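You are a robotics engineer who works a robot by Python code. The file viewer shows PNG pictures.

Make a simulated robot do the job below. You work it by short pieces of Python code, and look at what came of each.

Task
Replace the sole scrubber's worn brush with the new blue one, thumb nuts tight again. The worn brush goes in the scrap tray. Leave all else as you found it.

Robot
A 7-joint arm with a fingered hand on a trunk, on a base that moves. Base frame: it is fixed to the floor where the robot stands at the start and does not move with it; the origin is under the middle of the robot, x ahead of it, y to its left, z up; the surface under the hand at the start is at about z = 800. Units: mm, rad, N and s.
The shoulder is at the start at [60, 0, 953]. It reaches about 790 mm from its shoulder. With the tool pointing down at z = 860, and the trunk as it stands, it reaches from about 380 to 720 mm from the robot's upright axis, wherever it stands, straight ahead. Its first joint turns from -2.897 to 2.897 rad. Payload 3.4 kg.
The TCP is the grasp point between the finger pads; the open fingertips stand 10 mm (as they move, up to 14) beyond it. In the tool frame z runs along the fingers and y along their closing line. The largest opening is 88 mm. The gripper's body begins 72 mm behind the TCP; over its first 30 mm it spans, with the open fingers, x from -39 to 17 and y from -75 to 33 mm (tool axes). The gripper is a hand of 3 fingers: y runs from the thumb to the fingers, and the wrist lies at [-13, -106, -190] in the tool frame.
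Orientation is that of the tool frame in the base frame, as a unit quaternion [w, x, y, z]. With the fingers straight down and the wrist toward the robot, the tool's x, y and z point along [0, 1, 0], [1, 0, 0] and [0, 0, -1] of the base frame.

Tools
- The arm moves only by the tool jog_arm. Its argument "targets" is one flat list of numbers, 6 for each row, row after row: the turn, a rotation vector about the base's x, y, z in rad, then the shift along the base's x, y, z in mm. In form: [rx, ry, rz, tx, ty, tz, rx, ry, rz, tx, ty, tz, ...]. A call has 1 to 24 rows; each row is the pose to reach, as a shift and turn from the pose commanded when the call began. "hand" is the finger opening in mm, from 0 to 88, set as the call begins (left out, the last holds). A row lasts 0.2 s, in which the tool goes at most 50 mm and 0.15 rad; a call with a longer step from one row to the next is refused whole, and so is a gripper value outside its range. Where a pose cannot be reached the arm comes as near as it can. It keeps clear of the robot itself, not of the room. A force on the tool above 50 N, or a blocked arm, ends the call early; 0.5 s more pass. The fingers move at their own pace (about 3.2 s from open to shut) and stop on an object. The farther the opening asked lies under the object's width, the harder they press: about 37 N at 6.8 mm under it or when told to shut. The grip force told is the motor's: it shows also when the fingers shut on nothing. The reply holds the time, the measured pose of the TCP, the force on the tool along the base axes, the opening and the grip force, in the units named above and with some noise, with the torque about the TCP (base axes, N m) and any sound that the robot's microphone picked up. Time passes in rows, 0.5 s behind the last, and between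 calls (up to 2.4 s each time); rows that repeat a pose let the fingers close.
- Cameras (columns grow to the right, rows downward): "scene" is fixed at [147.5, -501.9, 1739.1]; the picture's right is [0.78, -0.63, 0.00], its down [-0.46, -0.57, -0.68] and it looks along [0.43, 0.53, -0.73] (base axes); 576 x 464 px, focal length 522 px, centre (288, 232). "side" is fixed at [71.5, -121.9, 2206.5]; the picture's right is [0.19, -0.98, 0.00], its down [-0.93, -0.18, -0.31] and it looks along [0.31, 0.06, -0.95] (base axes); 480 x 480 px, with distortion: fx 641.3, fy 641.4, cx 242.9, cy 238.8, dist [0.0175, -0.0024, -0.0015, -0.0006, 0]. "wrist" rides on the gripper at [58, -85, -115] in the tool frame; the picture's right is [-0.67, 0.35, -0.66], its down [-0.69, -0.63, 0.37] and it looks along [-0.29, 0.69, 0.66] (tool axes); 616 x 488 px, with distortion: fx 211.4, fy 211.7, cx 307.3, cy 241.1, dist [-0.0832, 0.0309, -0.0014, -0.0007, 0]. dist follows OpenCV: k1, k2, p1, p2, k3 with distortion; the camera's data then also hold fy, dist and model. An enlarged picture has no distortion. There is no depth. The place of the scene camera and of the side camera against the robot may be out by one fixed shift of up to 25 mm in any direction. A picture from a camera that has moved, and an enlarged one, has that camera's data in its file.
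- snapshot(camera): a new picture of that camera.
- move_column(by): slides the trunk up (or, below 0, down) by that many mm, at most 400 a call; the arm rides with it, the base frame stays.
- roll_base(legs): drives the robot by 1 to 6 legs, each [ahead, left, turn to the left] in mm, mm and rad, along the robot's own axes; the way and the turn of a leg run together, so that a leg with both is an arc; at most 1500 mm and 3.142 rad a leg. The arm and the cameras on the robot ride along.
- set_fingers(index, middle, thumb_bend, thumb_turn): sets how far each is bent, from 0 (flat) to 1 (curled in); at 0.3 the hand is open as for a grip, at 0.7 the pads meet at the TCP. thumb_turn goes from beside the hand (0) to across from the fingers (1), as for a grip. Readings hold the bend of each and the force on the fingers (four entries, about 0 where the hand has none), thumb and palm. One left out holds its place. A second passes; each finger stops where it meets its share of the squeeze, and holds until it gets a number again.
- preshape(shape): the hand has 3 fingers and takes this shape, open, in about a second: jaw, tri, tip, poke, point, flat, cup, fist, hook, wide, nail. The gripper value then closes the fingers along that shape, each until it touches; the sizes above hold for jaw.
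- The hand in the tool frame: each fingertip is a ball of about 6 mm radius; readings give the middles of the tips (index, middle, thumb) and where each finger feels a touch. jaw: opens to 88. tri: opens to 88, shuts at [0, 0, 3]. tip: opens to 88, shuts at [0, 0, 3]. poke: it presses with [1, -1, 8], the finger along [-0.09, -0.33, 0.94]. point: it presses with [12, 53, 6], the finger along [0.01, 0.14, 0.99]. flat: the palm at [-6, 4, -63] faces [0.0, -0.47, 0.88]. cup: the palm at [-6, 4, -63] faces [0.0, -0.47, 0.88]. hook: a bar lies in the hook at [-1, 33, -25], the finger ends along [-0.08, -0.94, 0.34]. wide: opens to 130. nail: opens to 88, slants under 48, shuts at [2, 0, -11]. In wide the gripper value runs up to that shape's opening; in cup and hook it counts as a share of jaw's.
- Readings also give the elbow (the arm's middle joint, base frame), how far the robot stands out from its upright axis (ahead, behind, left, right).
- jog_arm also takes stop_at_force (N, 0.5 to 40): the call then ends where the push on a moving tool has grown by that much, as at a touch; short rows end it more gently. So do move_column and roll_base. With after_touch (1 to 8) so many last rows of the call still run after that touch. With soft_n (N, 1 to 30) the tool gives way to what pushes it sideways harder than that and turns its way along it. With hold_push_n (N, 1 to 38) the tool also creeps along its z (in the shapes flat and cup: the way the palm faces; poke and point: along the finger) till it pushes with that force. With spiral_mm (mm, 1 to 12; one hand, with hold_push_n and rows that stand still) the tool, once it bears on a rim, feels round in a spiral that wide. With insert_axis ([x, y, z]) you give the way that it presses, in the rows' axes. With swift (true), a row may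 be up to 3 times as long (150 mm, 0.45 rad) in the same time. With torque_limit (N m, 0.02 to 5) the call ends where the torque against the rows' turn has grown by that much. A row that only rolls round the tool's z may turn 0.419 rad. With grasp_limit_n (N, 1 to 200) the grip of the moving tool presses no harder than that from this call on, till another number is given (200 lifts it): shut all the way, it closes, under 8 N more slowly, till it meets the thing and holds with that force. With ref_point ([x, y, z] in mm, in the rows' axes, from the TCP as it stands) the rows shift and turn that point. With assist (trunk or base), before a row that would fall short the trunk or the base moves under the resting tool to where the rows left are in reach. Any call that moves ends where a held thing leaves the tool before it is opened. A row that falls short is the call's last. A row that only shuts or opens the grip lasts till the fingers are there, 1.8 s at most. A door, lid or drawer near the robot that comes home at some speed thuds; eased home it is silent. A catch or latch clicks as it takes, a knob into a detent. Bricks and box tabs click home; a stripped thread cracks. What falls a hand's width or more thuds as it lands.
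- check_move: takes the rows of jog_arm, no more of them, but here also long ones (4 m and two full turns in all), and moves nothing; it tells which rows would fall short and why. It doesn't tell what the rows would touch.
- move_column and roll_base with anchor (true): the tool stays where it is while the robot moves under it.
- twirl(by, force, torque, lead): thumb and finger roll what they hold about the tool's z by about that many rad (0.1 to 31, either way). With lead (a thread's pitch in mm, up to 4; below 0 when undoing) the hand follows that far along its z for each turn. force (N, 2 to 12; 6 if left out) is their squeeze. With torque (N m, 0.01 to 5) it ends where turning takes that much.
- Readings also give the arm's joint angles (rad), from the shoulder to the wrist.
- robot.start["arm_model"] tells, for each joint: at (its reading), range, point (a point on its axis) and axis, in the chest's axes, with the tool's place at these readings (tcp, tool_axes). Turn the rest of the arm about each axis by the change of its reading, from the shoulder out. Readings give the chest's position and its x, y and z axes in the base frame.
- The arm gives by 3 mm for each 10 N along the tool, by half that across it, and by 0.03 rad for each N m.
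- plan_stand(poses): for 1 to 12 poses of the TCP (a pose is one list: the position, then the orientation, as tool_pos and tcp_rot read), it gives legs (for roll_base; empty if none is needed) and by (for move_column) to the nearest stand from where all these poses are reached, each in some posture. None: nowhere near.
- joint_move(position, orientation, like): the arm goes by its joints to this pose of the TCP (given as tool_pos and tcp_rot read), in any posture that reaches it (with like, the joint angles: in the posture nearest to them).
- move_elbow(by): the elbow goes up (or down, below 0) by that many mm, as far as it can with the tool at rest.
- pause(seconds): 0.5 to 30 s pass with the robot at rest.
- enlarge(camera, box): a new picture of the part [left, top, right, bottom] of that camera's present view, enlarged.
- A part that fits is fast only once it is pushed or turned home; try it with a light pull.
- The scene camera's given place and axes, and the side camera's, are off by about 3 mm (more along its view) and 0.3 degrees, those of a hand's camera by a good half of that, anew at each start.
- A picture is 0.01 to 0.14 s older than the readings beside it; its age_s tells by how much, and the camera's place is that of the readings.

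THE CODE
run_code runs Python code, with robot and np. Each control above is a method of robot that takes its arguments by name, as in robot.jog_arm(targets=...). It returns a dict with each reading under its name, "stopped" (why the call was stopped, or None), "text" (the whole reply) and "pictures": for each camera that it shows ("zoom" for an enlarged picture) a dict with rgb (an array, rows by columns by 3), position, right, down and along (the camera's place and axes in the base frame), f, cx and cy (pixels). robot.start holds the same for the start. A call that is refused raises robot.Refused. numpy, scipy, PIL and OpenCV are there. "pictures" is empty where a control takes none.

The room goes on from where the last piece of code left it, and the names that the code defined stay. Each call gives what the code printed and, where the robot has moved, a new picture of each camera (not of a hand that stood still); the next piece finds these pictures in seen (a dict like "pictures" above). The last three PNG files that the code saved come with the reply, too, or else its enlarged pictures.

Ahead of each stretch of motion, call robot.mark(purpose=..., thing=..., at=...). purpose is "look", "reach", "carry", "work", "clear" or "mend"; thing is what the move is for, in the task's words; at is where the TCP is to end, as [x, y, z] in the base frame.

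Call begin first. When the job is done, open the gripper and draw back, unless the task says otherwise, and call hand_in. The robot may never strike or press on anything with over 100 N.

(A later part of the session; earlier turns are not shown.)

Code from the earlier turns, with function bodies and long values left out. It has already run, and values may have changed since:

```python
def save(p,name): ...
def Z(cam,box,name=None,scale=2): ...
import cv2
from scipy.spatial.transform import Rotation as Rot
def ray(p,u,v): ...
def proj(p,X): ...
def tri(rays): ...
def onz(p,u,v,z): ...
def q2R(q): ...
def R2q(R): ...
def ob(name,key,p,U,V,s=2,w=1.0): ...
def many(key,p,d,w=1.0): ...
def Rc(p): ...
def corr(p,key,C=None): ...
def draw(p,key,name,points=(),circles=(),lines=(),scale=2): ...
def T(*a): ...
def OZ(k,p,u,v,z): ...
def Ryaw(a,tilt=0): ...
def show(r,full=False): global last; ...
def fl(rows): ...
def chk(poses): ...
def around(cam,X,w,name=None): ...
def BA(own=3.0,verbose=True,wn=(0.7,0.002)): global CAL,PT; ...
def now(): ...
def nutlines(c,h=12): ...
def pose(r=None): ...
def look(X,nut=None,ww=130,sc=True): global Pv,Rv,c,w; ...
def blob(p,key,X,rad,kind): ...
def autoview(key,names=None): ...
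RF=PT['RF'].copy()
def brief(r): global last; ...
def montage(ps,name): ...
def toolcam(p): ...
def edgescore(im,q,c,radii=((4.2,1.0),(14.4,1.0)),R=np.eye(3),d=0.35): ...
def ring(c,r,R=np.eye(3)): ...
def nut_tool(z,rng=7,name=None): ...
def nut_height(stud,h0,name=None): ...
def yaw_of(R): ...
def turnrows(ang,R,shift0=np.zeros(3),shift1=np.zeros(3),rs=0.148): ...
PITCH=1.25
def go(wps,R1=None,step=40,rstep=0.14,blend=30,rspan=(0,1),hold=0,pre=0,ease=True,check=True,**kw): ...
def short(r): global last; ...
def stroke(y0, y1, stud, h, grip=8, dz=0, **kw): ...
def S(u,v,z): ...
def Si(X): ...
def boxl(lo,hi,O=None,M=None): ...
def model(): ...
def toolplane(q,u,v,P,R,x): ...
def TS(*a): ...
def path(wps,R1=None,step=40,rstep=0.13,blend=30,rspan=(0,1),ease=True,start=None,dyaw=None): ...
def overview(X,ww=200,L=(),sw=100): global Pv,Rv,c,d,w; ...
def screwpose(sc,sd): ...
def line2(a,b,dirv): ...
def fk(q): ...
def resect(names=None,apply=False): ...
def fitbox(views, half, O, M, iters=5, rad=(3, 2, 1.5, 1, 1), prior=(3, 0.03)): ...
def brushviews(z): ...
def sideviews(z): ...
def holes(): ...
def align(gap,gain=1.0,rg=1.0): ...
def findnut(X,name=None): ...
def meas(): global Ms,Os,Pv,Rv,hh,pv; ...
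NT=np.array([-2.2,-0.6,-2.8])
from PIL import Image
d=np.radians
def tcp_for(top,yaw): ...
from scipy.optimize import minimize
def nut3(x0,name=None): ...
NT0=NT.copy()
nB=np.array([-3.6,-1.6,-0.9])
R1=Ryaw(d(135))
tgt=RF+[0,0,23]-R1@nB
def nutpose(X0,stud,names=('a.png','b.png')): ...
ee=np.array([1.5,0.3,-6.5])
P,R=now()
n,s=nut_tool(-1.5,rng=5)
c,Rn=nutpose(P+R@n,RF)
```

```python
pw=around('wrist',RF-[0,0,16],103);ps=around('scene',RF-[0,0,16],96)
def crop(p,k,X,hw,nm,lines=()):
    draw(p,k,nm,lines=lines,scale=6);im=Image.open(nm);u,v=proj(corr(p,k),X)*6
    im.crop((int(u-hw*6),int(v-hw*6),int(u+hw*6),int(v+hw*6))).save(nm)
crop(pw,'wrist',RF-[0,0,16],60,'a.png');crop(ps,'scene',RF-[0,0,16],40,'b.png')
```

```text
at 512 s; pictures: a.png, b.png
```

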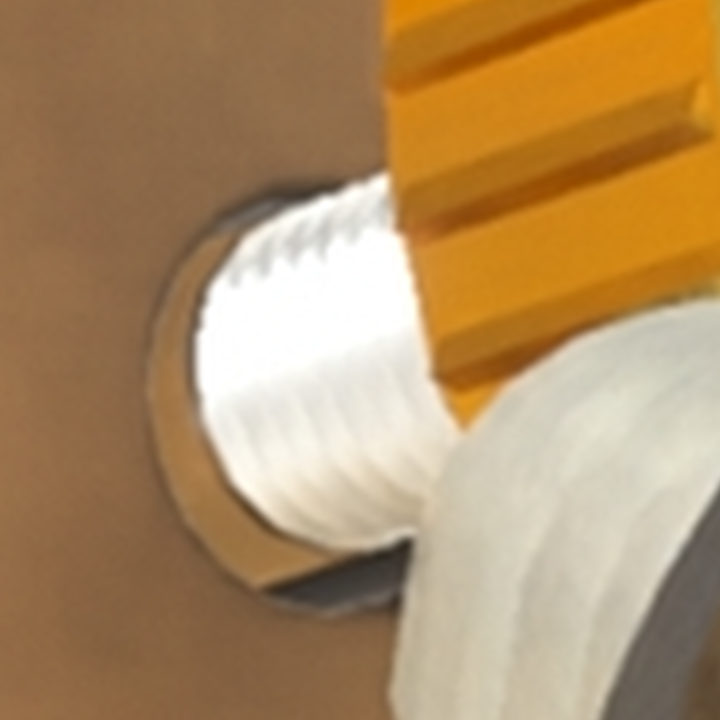

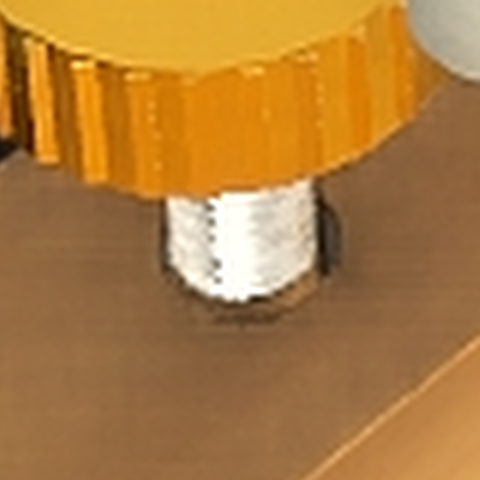

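```python
def arcscore(im,q,c,r=4.0,dd=.2):
    v=np.array(q['position'])-c;a0=np.arctan2(v[1],v[0]);t=a0+np.linspace(-1.45,1.45,60)
    C=np.stack([np.cos(t),np.sin(t),0*t],1)
    A_=c+(r-dd)*C;B_=c+(r+dd)*C
    for sg in (-1,1):
        e=np.array([np.cos(a0+sg*1.55),np.sin(a0+sg*1.55),0]);zz=np.linspace(0,2.5,12)[:,None]*[0,0,1]
        A_=np.vstack([A_,c+(r-dd)*e+zz]);B_=np.vstack([B_,c+(r+dd)*e+zz])
    f=lambda X:cv2.remap(im,*[(proj(q,X)-.5)[None,:,k].astype(np.float32) for k in (0,1)],cv2.INTER_LINEAR)[0]
    return np.clip(f(A_)[:,2]-f(B_)[:,2],0,150).mean()
def rel(X0,stud,names=('a.png','b.png'),tilt=None):
    vs=[(around('wrist',X0-[0,0,10],110),'wrist'),(around('scene',X0-[0,0,10],96),'scene')]
    D=[(cv2.GaussianBlur(np.asarray(p['rgb']).astype(np.float32),(0,0),1.2 if k=='wrist' else .8),corr(p,k)) for p,k in vs]
    foot=stud-[0,0,16.0]
    for i,(im,q) in enumerate(D):
        a,b=np.array(q['right']),np.array(q['down']);t=np.zeros(3)
        for g in (np.arange(-2,2.1,.2),np.arange(-.2,.21,.04)):
            s,x,y=max((arcscore(im,q,foot+t+x*a+y*b),x,y) for x in g for y in g);t=t+x*a+y*b
        q['position']=q['position']-t;print(vs[i][1],'foot off',t.round(2),round(float(s),1))
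    ep=np.cross(X0-D[0][1]['position'],X0-D[1][1]['position']);ep/=np.linalg.norm(ep)
    def sc(x):
        Rn=Rot.from_rotvec([x[3]/30,x[4]/30,0]).as_matrix();c=x[:3]
        return edgescore(D[0][0],D[0][1],c+x[5]*ep,radii=((4.2,.6),(14.3,1.4)),R=Rn)+edgescore(D[1][0],D[1][1],c,radii=((4.2,.6),(14.3,1.4)),R=Rn)
    rs=np.random.RandomState(0);res=[]
    for k in range(16):
        x0=np.r_[X0,0,0,0]+(rs.randn(6)*[.6,.6,.6,1.5,1.5,.3] if k else 0)
        o=minimize(lambda x:-sc(x),x0,method='Nelder-Mead',options=dict(initial_simplex=np.vstack([x0,x0+np.eye(6)*.6]),xatol=.02,fatol=.002,maxfev=700))
        res.append((o.fun,o.x))
    res.sort(key=lambda t:t[0]);x=res[0][1]
    for f,xx in res[:2]: print(round(-f,2),xx[:3].round(2),'tilt deg',np.degrees(xx[3:5]/30).round(1),'epi',round(xx[5],2))
    Rn=Rot.from_rotvec([x[3]/30,x[4]/30,0]).as_matrix();c=x[:3]
    for (p,k),nm,(im,q) in zip(vs,names,D):
        cc=c+(x[5]*ep if k=='wrist' else 0)
        if nm: draw(q,None,nm,lines=[ring(cc,4.2,Rn),ring(cc,14.3,Rn),ring(cc-16*Rn[:,2],4.2,Rn),ring(stud,4),ring(foot,4)])
    r0,r1=[(c-q['position'])/np.linalg.norm(c-q['position']) for _,q in D]
    print('rays',r0,r1,'bottom - stud',(c-16*Rn[:,2]-stud).round(2))
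    return c,Rn
c,Rn=rel(c,RF)
print(P,P+R@n)
```

```text
wrist foot off [ 0.21 -0.27 -0.38] 79.9
scene foot off [ 0.06 -0.05 -0.  ] 68.7
27.45 [490.89  32.37 929.02] tilt deg [ 0.2 -1.1] epi 0.29
27.45 [490.83  32.31 929.11] tilt deg [ 0.1 -1.3] epi 0.26
rays [-0.098  0.668 -0.738] [ 0.339  0.518 -0.785] bottom - stud [0.07 1.63 0.93]
[487.278  30.767 927.55 ] [491.097  31.188 929.051]
at 512 s; pictures: a.png, b.png
```

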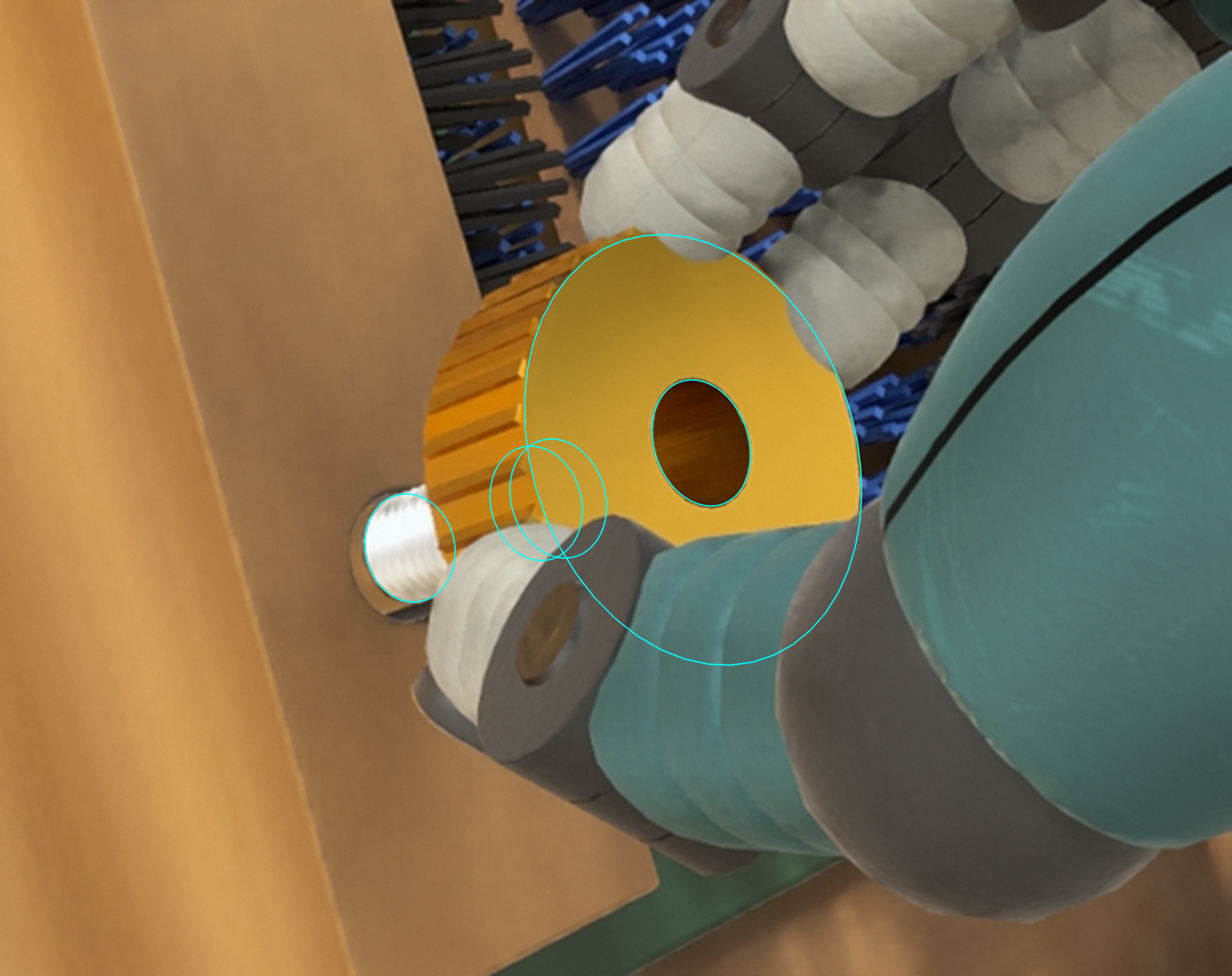

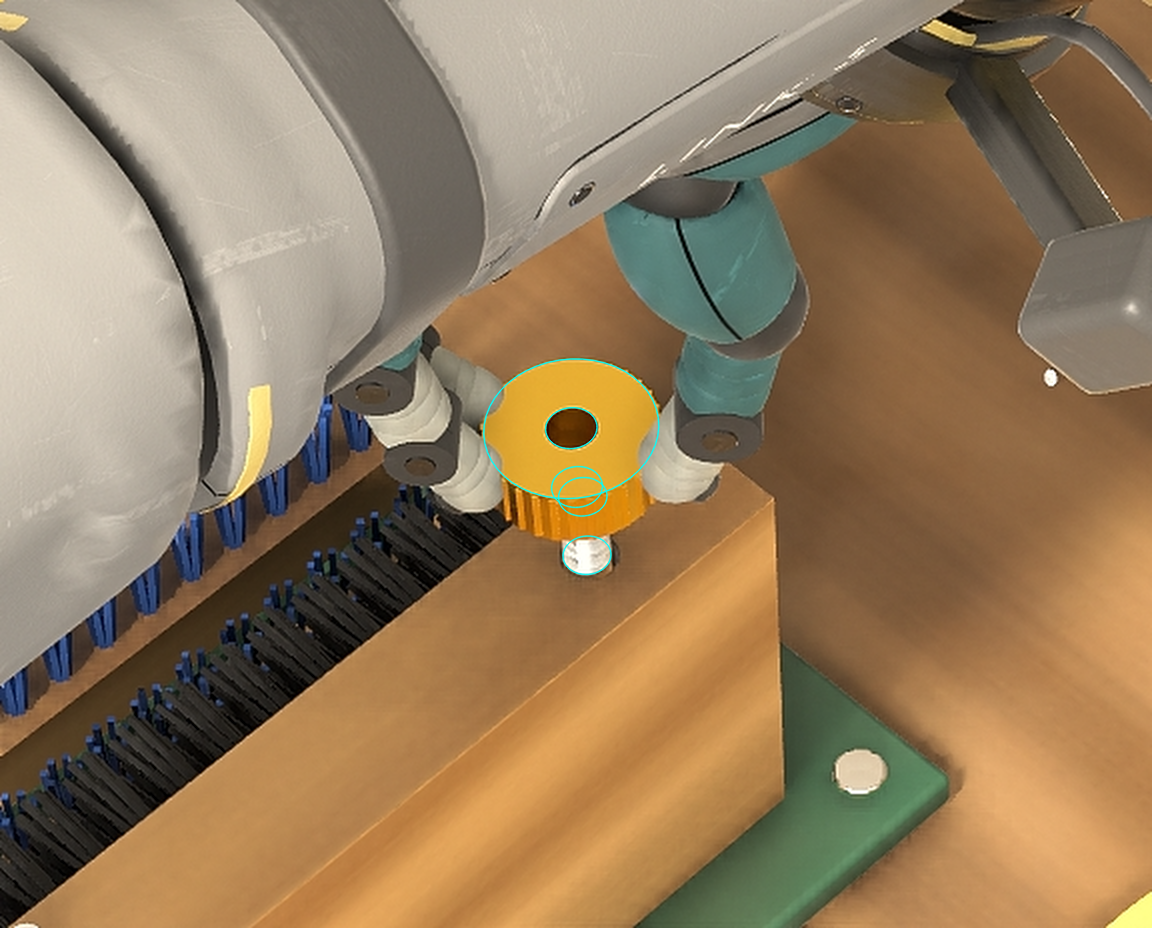

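```python
rows=[[0,0,0,-.1,-1.1,0]]+[[0,0,0,-.1,-1.1,-z] for z in (1,2,3.5,5,7,9,10.5,12,13)]
r=show(robot.jog_arm(targets=fl(np.array(rows)),stop_at_force=2.5))
P,R=now();n,s=nut_tool(-1.5,rng=5);print(P,n,s)
c,Rn=nutpose(P+R@n,RF);print('bottom',c-16*Rn[:,2],'stud',RF)
```

```text
t: 514.8 | tool_pos: [488.2, 29.6, 916.8] | tcp_rot: [0.002, -0.382, 0.924, 0.001] | force: [-1.2, 1.8, -1.0] | moment: [0.03, 0.01, 0.0] | grip_width: 19.5 | gripper_force: 8.0 | finger forces: [5.1, 3.9, 0.0, 0.0, 7.3, 0.0] | fingertips: [[6.2, 13.1, 3.9], [-10.1, 15.6, 3.0], [-0.2, -19.3, 2.5]] | touch: [[3.0, 10.2, 3.5], [-8.8, 12.1, 3.2], [-0.9, -15.2, 2.5]] | joint angles: [0.319, 0.731, 0.312, 1.026, 0.288, 1.831, -2.255] | elbow: [258.1, -56.9, 1123.8] | joints allow a turn about the tool's z of: [2.094, -0.349] | stopped in row 10: the force on the tool changed by as much as was asked; the commanded pose now lies on the row's line, as far along as the tool got
[488.425  28.307 916.461] [-3.4 -2.1 -1.5] 13.6705675
26.15 [491.93  31.21 915.53] tilt deg [ 2.2 -0.7] epi -0.16
26.14 [491.92  31.44 915.34] tilt deg [ 2.2 -0.6] epi -0.08
26.13 [491.94  31.25 915.55] tilt deg [ 2.8 -0.2] epi -0.13
bottom [492.129  31.832 899.544] stud [491.124  30.785 912.097]
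at 515 s; pictures: scene, wrist, side, a.png, b.png
```

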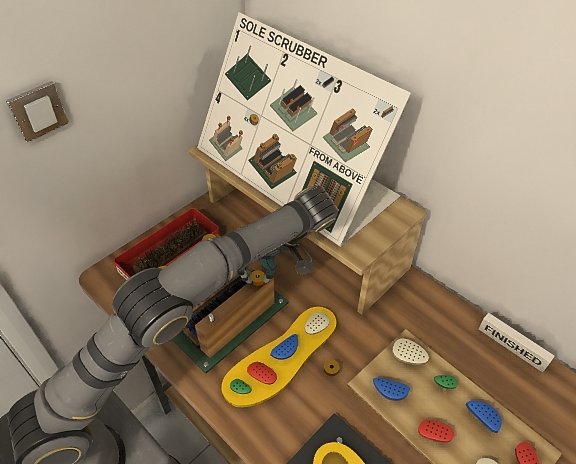

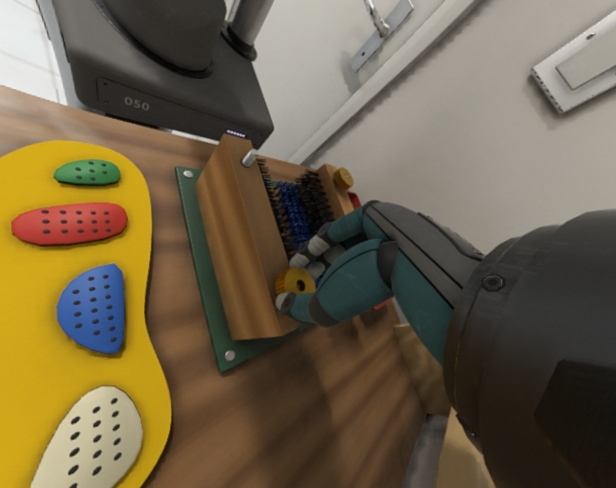

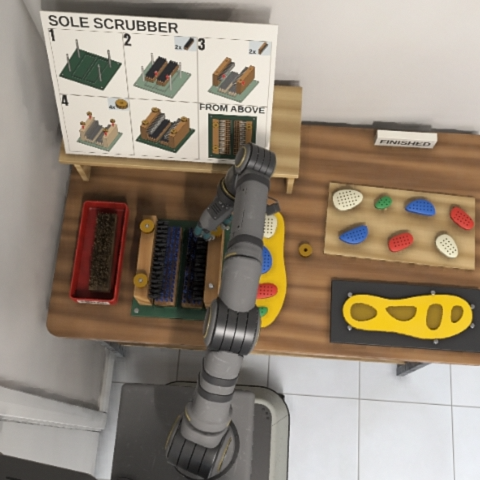

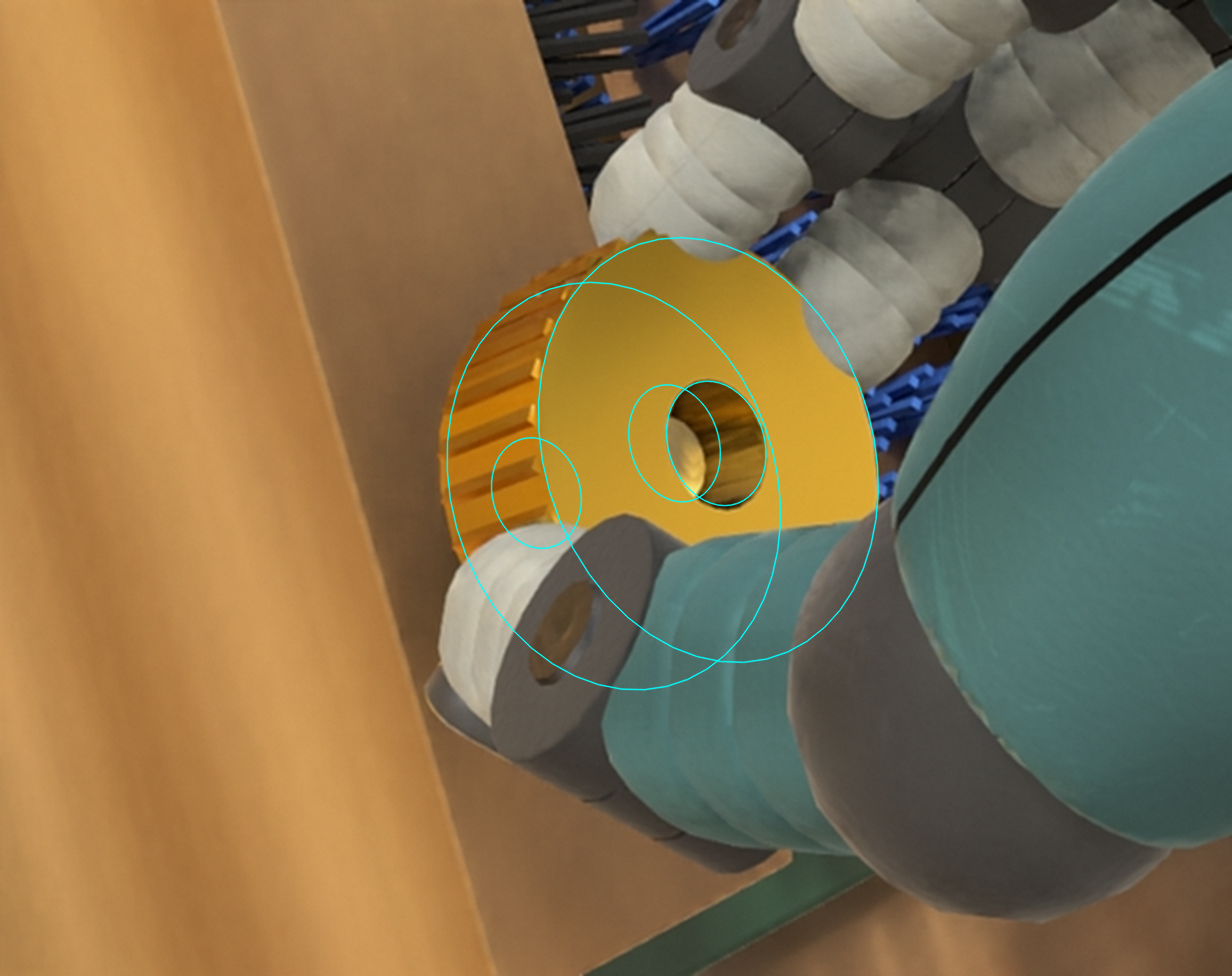

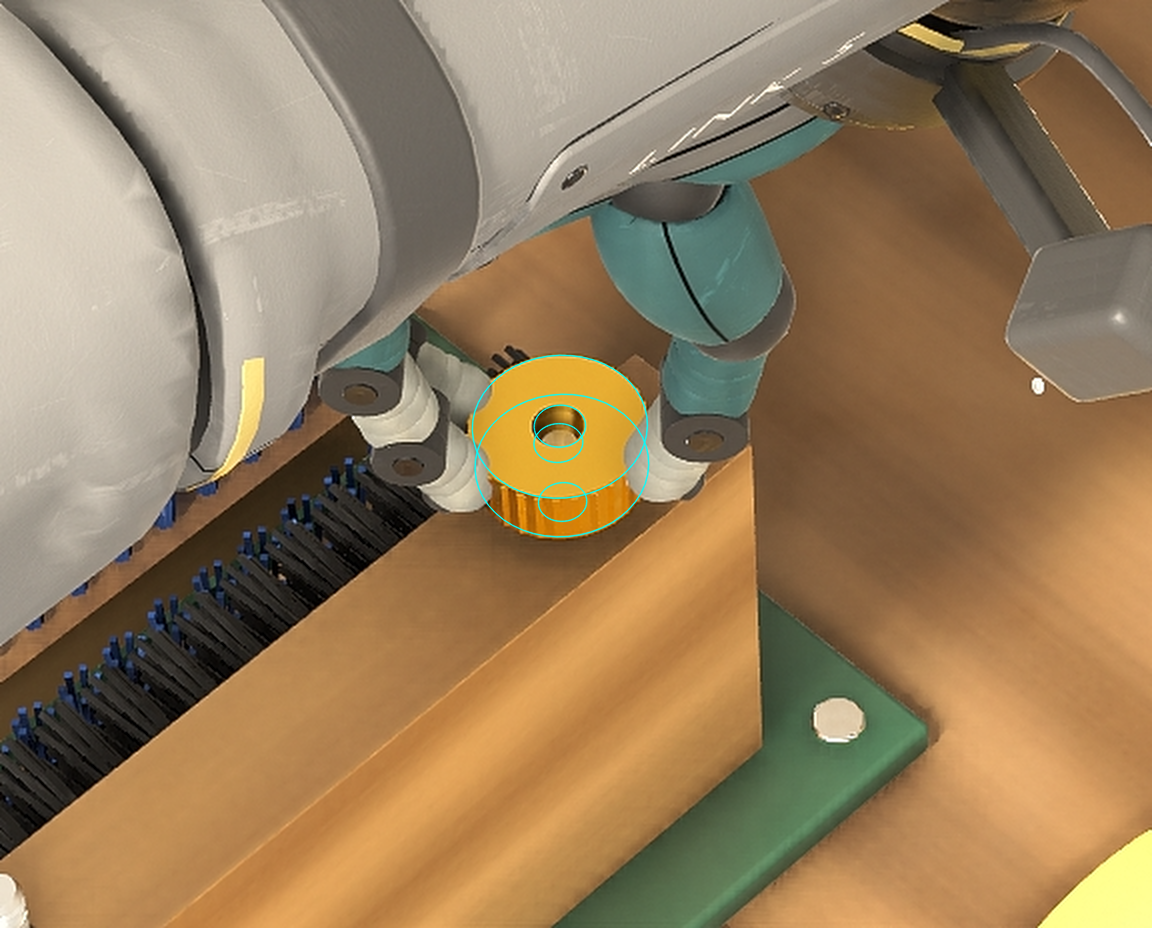

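```python
print('h',nut_height(RF,4))
robot.mark(purpose='work',thing='thumb nut',at=[491,31,910])
NT=np.array([-3.2,-1.9,-1.5])
P,R=now();a=d(-30-yaw_of(R))
rows=turnrows(a,R,np.zeros(3),[-.4,.6,PITCH*a/6.283-.5])
NT=NT0.copy()
print(robot.check_move(targets=fl(rows))['text'])
r=short(robot.jog_arm(targets=fl(rows),torque_limit=0.15))
print(r['stopped'],r['finger forces'] if 'finger forces' in r else '')
print('h',nut_height(RF,4,'b.png'));P,R=now();print(P,nut_tool(-1.5,rng=5,name='a.png'))
```

```text
h (np.float64(4.7), np.float32(15.5))
every row is in reach
fingertips at the last pose, as now bent (base frame): [[508.0, 31.0, 912.0], [503.0, 15.0, 913.0], [477.0, 41.0, 914.0]]
  t 519.5 pos [494.5, 32.8, 916.8] yaw -30 F [1.7, 2.5, -1.4] M [0.05, 0.02, -0.02] w 19.3 g 7.9 []
None [6.5, 3.2, 0.0, 0.1, 8.5, 0.1]
h (np.float64(4.0), np.float32(14.2))
[493.971  33.326 916.891] (array([-2.7, -2.2, -1.5]), np.float32(14.357304))
at 520 s; pictures: scene, wrist, side, b.png, a.png
```

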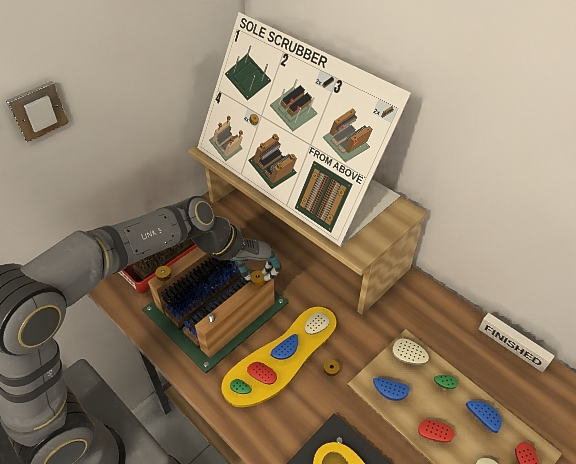

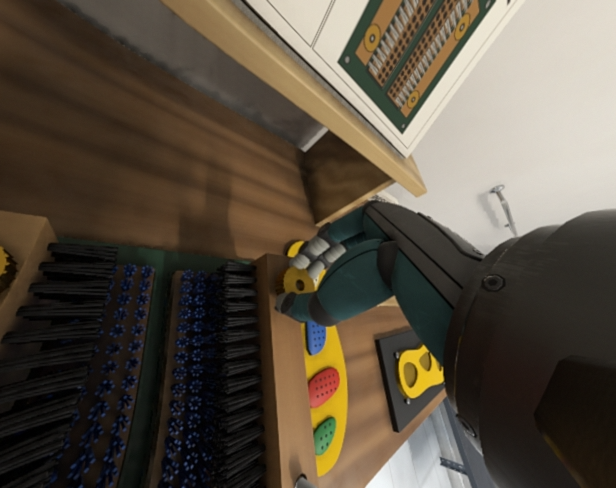

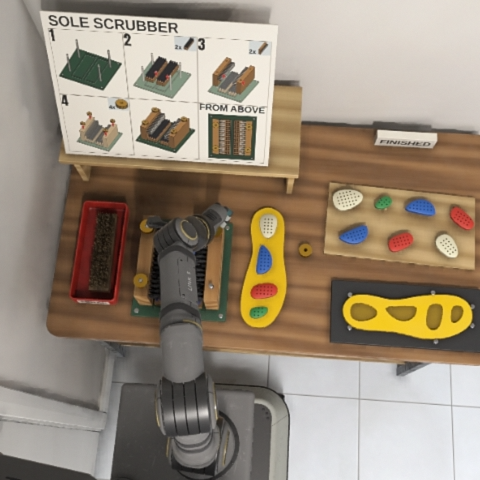

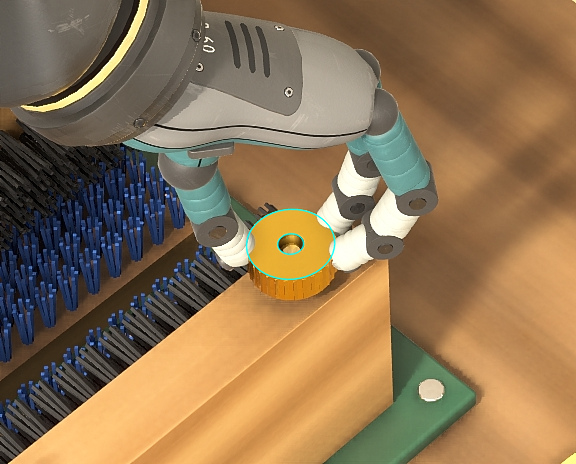

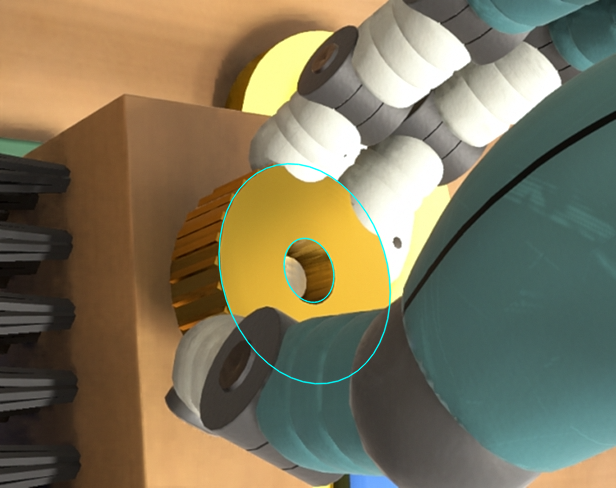

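```python
h=4.2
for i in range(2):
    r=stroke(137,-31,RF,h,dz=-2 if i==0 else 0,torque_limit=0.15)
    hh=nut_height(RF,h-.6,'b.png');print('h',hh,r['stopped']);h-=.58
    if r['stopped']: break
print(nut_tool(NT[2],rng=5,name='a.png'))
```

```text
t 525.3 pos [491.3, 31.1, 913.9] yaw 137 F [0.6, 0.2, -0.3] M [0.02, -0.02, -0.03] w 39.4 g 0.1 []
 centre err [-2.   1.4  0. ] score 15.3 nut top in tool -3.8
  t 531.4 pos [492.4, 32.5, 912.9] yaw -31 F [-4.4, -2.4, -0.3] M [-0.02, -0.01, 0.05] w 23.1 g 7.8 []
h (np.float64(3.5), np.float32(15.0)) None
  t 538.0 pos [489.0, 27.9, 912.6] yaw 137 F [-0.6, 0.5, 0.2] M [-0.01, -0.03, 0.03] w 37.8 g 0.0 []
 centre err [-0.6  1.8  0. ] score 15.4 nut top in tool -3.7
  t 543.9 pos [492.1, 34.1, 911.8] yaw -31 F [1.9, 0.7, 0.9] M [0.0, -0.01, 0.04] w 21.6 g 7.4 []
h (np.float64(2.87), np.float32(15.5)) None
(array([-2.6,  0.4, -2.8]), np.float32(15.299484))
at 544 s; pictures: scene, wrist, side, b.png, a.png
```

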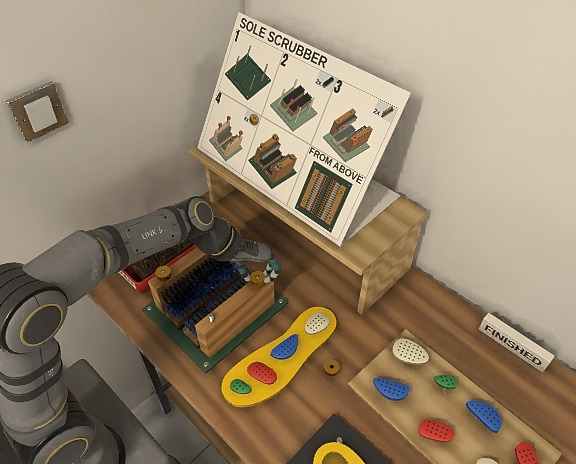

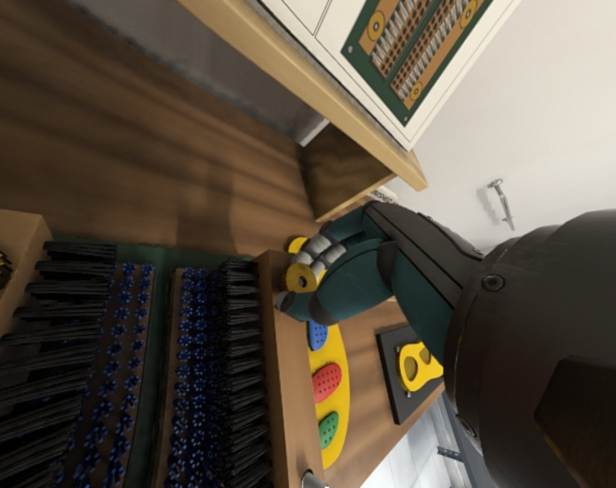

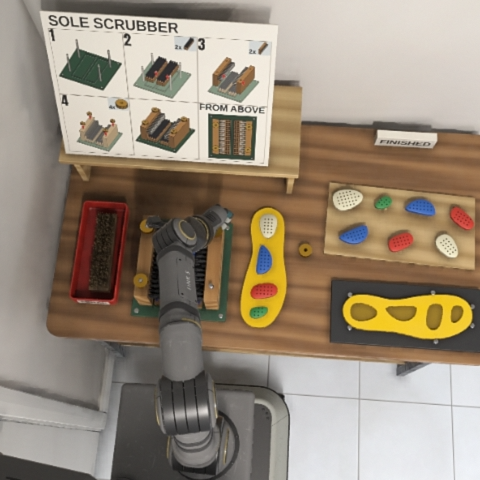

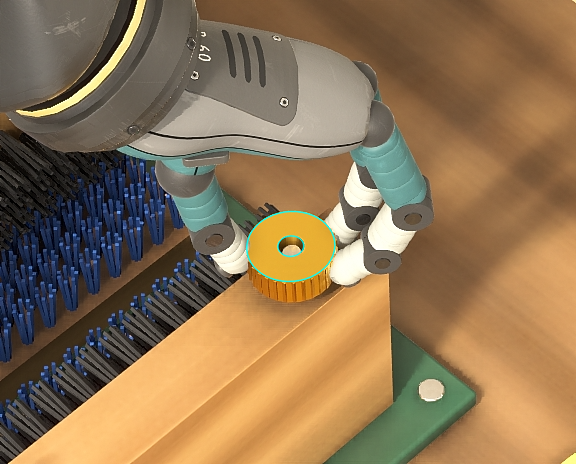

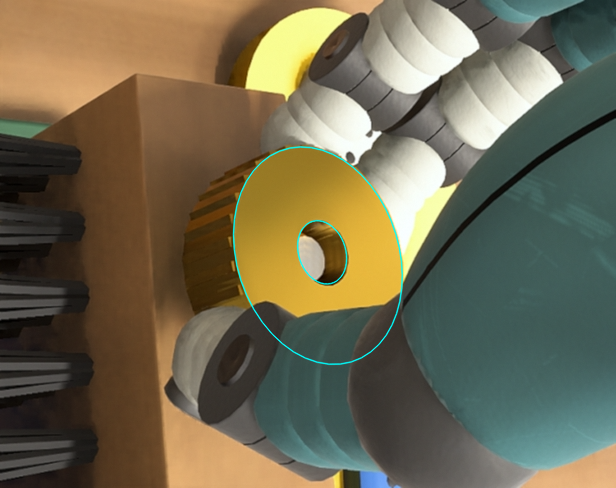

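```python
h=3.0
for i in range(5):
    r=stroke(137,-31,RF,h,dz=0.6 if i==0 else 0,torque_limit=0.15)
    hh=nut_height(RF,h-.6,'b.png');print('h',hh,r['stopped']);h-=.58
    if r['stopped'] or hh[0]<0.35 or hh[0]>h+.4: break
print(nut_tool(NT[2],rng=5,name='a.png'))
```

```text
t 549.7 pos [488.6, 29.4, 913.8] yaw 137 F [0.6, -0.7, 0.6] M [0.04, 0.01, 0.0] w 37.6 g 0.0 []
 centre err [ 0.5 -0.3  0. ] score 16.0 nut top in tool -1.8
  t 555.5 pos [494.1, 33.0, 913.3] yaw -31 F [0.6, 0.6, 0.9] M [0.02, 0.0, 0.04] w 22.4 g 8.2 []
h (np.float64(2.25), np.float32(15.8)) None
  t 561.3 pos [488.4, 30.8, 912.1] yaw 137 F [0.6, 0.0, 0.4] M [0.01, 0.02, -0.01] w 36.6 g 0.1 []
 centre err [-0.2 -1.5  0. ] score 16.4 nut top in tool -3.2
  t 567.2 pos [492.4, 31.2, 912.9] yaw -31 F [-0.1, -2.6, -0.3] M [-0.02, -0.01, 0.02] w 19.6 g 7.8 []
h (np.float64(1.72), np.float32(16.1)) None
  t 573.0 pos [490.3, 29.8, 913.0] yaw 137 F [0.8, 0.2, -0.1] M [0.0, 0.01, 0.02] w 37.8 g 0.1 []
 centre err [-0.5  0.3  0. ] score 16.4 nut top in tool -1.8
  t 578.9 pos [492.7, 33.8, 911.7] yaw -31 F [2.4, 2.9, -0.7] M [0.04, 0.02, 0.03] w 21.4 g 8.4 []
h (np.float64(1.24), np.float32(16.6)) None
  t 585.1 pos [490.1, 29.3, 912.4] yaw 137 F [-0.2, -0.8, -0.5] M [-0.01, 0.02, 0.0] w 37.2 g 0.1 []
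 centre err [-0.9 -0.2  0. ] score 16.8 nut top in tool -2.0
  t 590.9 pos [493.0, 32.5, 911.7] yaw -31 F [-1.6, 0.1, -0.2] M [0.0, -0.03, 0.04] w 22.8 g 8.2 []
h (np.float64(0.41), np.float32(16.5)) None
  t 596.9 pos [491.2, 29.5, 912.1] yaw 137 F [0.1, -0.3, -0.1] M [0.01, 0.03, 0.0] w 36.5 g 0.1 []
 centre err [-0.9  0.2  0. ] score 16.5 nut top in tool -2.0
  t 602.8 pos [490.9, 31.4, 910.4] yaw -31 F [-0.4, -1.2, 0.5] M [0.0, -0.01, -0.02] w 22.3 g 5.7 []
h (np.float64(-0.02), np.float32(16.4)) None
(array([-1. ,  0.5, -2.8]), np.float32(15.411779))
at 603 s; pictures: scene, wrist, side, b.png, a.png
```

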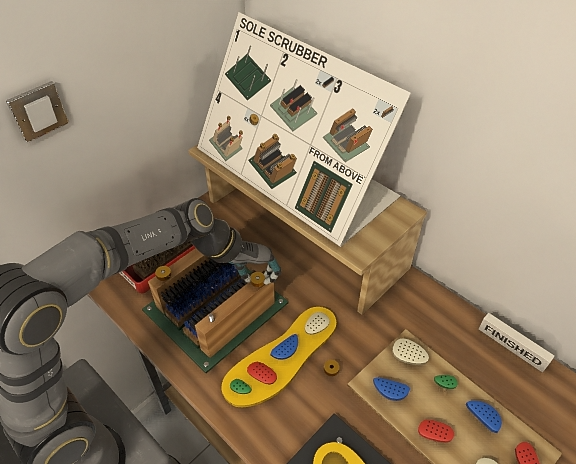

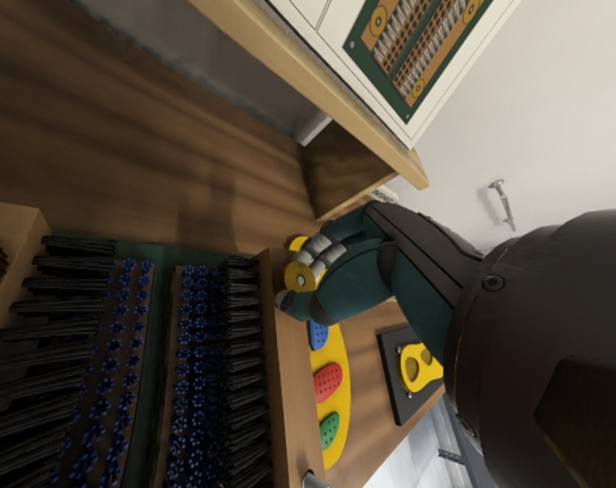

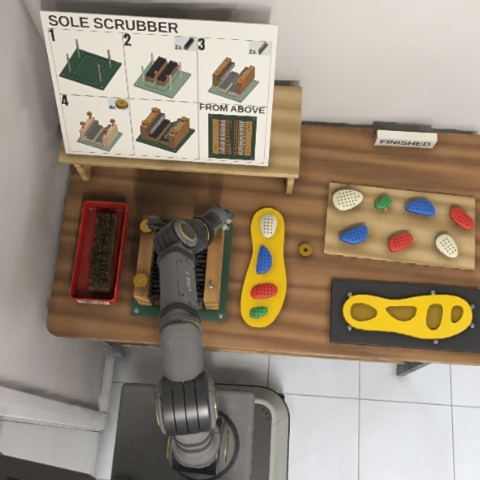

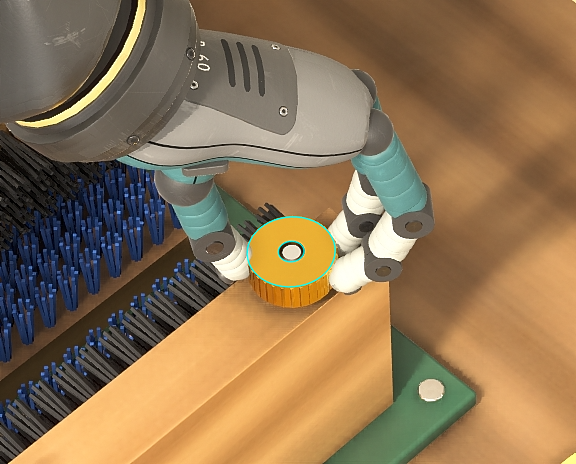

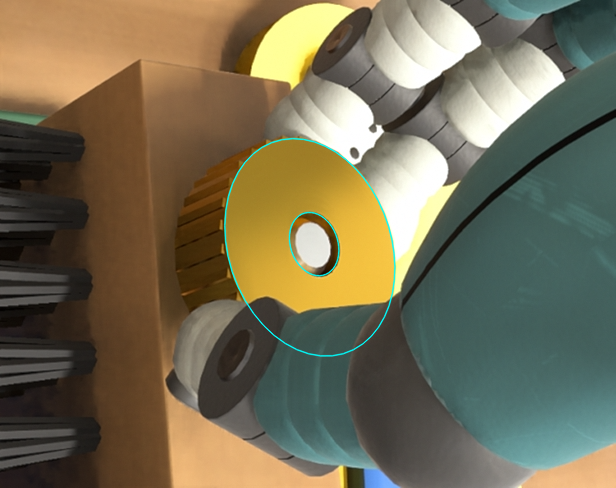

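```python
r=stroke(137,-31,RF,0.2,grip=20,dz=-0.5,torque_limit=0.3)
print(r['text'])
print('h',nut_height(RF,0,'b.png'));print(nut_tool(NT[2],rng=5,name='a.png'))
```

```text
t 609.0 pos [488.5, 29.1, 909.7] yaw 137 F [0.0, 0.2, -0.4] M [-0.01, 0.06, 0.02] w 34.7 g 0.1 []
 centre err [0.9 0.5 0. ] score 15.6 nut top in tool -3.5
  t 614.8 pos [493.6, 34.0, 909.1] yaw -30 F [1.9, 4.6, -0.3] M [0.03, 0.01, 0.13] w 20.1 g 20.2 []
t: 614.8
tool_pos: [493.6, 34.0, 909.1]
tcp_rot: [0.003, 0.868, 0.497, -0.003]
force: [1.9, 4.6, -0.3]
moment: [0.03, 0.01, 0.13]
grip_width: 20.1
gripper_force: 20.2
shape: jaw
bend: [0.63, 0.61, 0.6, 1.0]
finger forces: [11.2, 6.6, 0.0, 0.1, 16.4, 0.0]
fingertips: [[5.7, 14.1, 3.4], [-8.9, 15.8, 3.6], [-0.5, -17.5, 1.8]]
touch: [[5.3, 9.9, 3.1], [-8.4, 12.9, 3.3], [-2.4, -13.7, 2.5]]
joint angles: [0.033, 0.089, 0.22, 1.95, -0.728, 0.785, 1.283]
elbow: [115.8, -11.7, 1207.7]
joints allow a turn about the tool's z of: [1.92, -0.349]
trunk travel left (down, up): [-425.0, 165.0]
robot x, y, heading: [5.3, -35.3, 0.126]
stands out: [534.0, 250.0, 265.0, 262.0]
chest position: [3.8, -35.7, 951.7]
chest axes: [[0.992, 0.1265, -0.0002], [-0.1265, 0.992, -0.0011], [0.0001, 0.0011, 1.0]]
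h (np.float64(-0.55), np.float32(16.6))
(array([-3.8,  0.9, -2.8]), np.float32(15.278383))
at 615 s; pictures: scene, wrist, side, b.png, a.png
```

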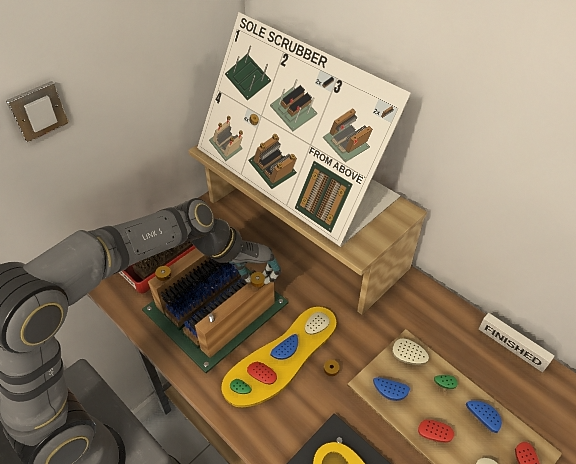

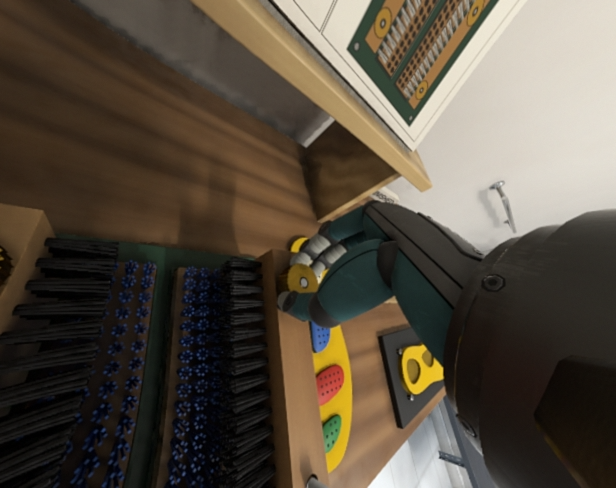

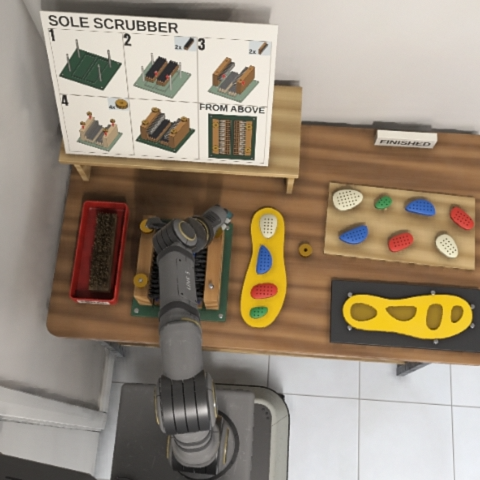

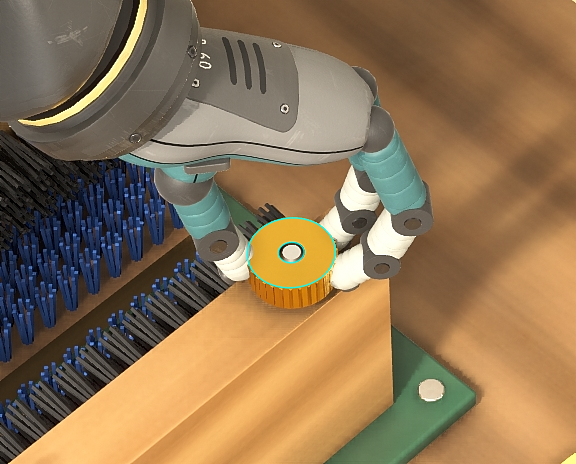

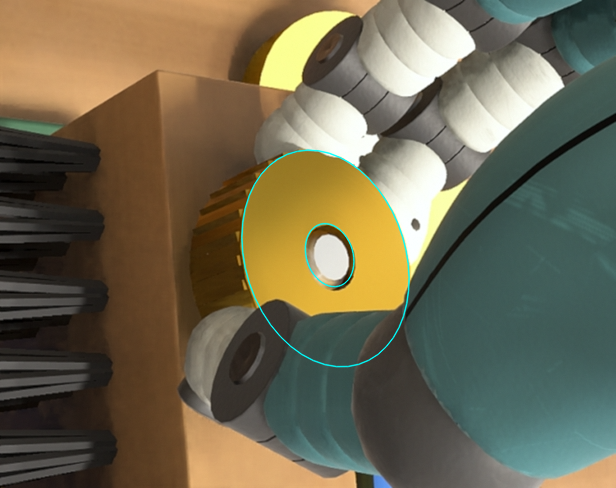

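```python
k0=around('scene',RF,96)
P,R=now();a=d(-24)
rows=turnrows(a,R,np.zeros(3),[.2,.5,0],rs=0.06)
print(robot.check_move(targets=fl(rows))['text'])
r=show(robot.jog_arm(targets=fl(rows),torque_limit=0.2))
k1=around('scene',RF,96)
print('h',nut_height(RF,-.4));print(nut_tool(NT[2],rng=5,name='a.png'))
def pair(ks,X,nm,hw=60):
    out=[]
    for k in ks:
        u,v=proj(corr(k,'scene'),X-[0,0,5]).astype(int)
        out.append(cv2.resize(np.ascontiguousarray(k['rgb'])[v-hw:v+hw,u-hw:u+hw].astype(np.uint8),None,fx=5,fy=5,interpolation=cv2.INTER_LANCZOS4))
    Image.fromarray(np.hstack(out)).save(nm)
pair([k0,k1],RF,'b.png')
```

```text
every row is in reach
fingertips at the last pose, as now bent (base frame): [[506.0, 24.0, 907.0], [495.0, 14.0, 907.0], [482.0, 47.0, 908.0]]
t: 616.9 | tool_pos: [496.5, 32.9, 909.2] | tcp_rot: [0.0, 0.952, 0.307, -0.001] | force: [3.9, 3.0, -0.3] | moment: [0.01, -0.03, 0.21] | grip_width: 19.9 | gripper_force: 19.7 | finger forces: [11.0, 7.7, 0.0, 0.0, 15.1, 0.0] | fingertips: [[6.2, 13.5, 1.9], [-9.3, 16.3, 3.1], [-2.4, -16.7, 2.2]] | touch: [[4.3, 9.5, 2.1], [-9.0, 12.6, 3.1], [-2.3, -14.5, 2.0]] | joint angles: [-0.052, 0.223, 0.213, 1.784, -0.768, 1.105, 1.676] | elbow: [149.9, -5.4, 1199.7] | joints allow a turn about the tool's z of: [1.396, -0.873]
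h (np.float64(-0.6), np.float32(16.3))
(array([-5.4,  0.7, -2.8]), np.float32(15.198378))
at 617 s; pictures: scene, wrist, side, a.png, b.png
```

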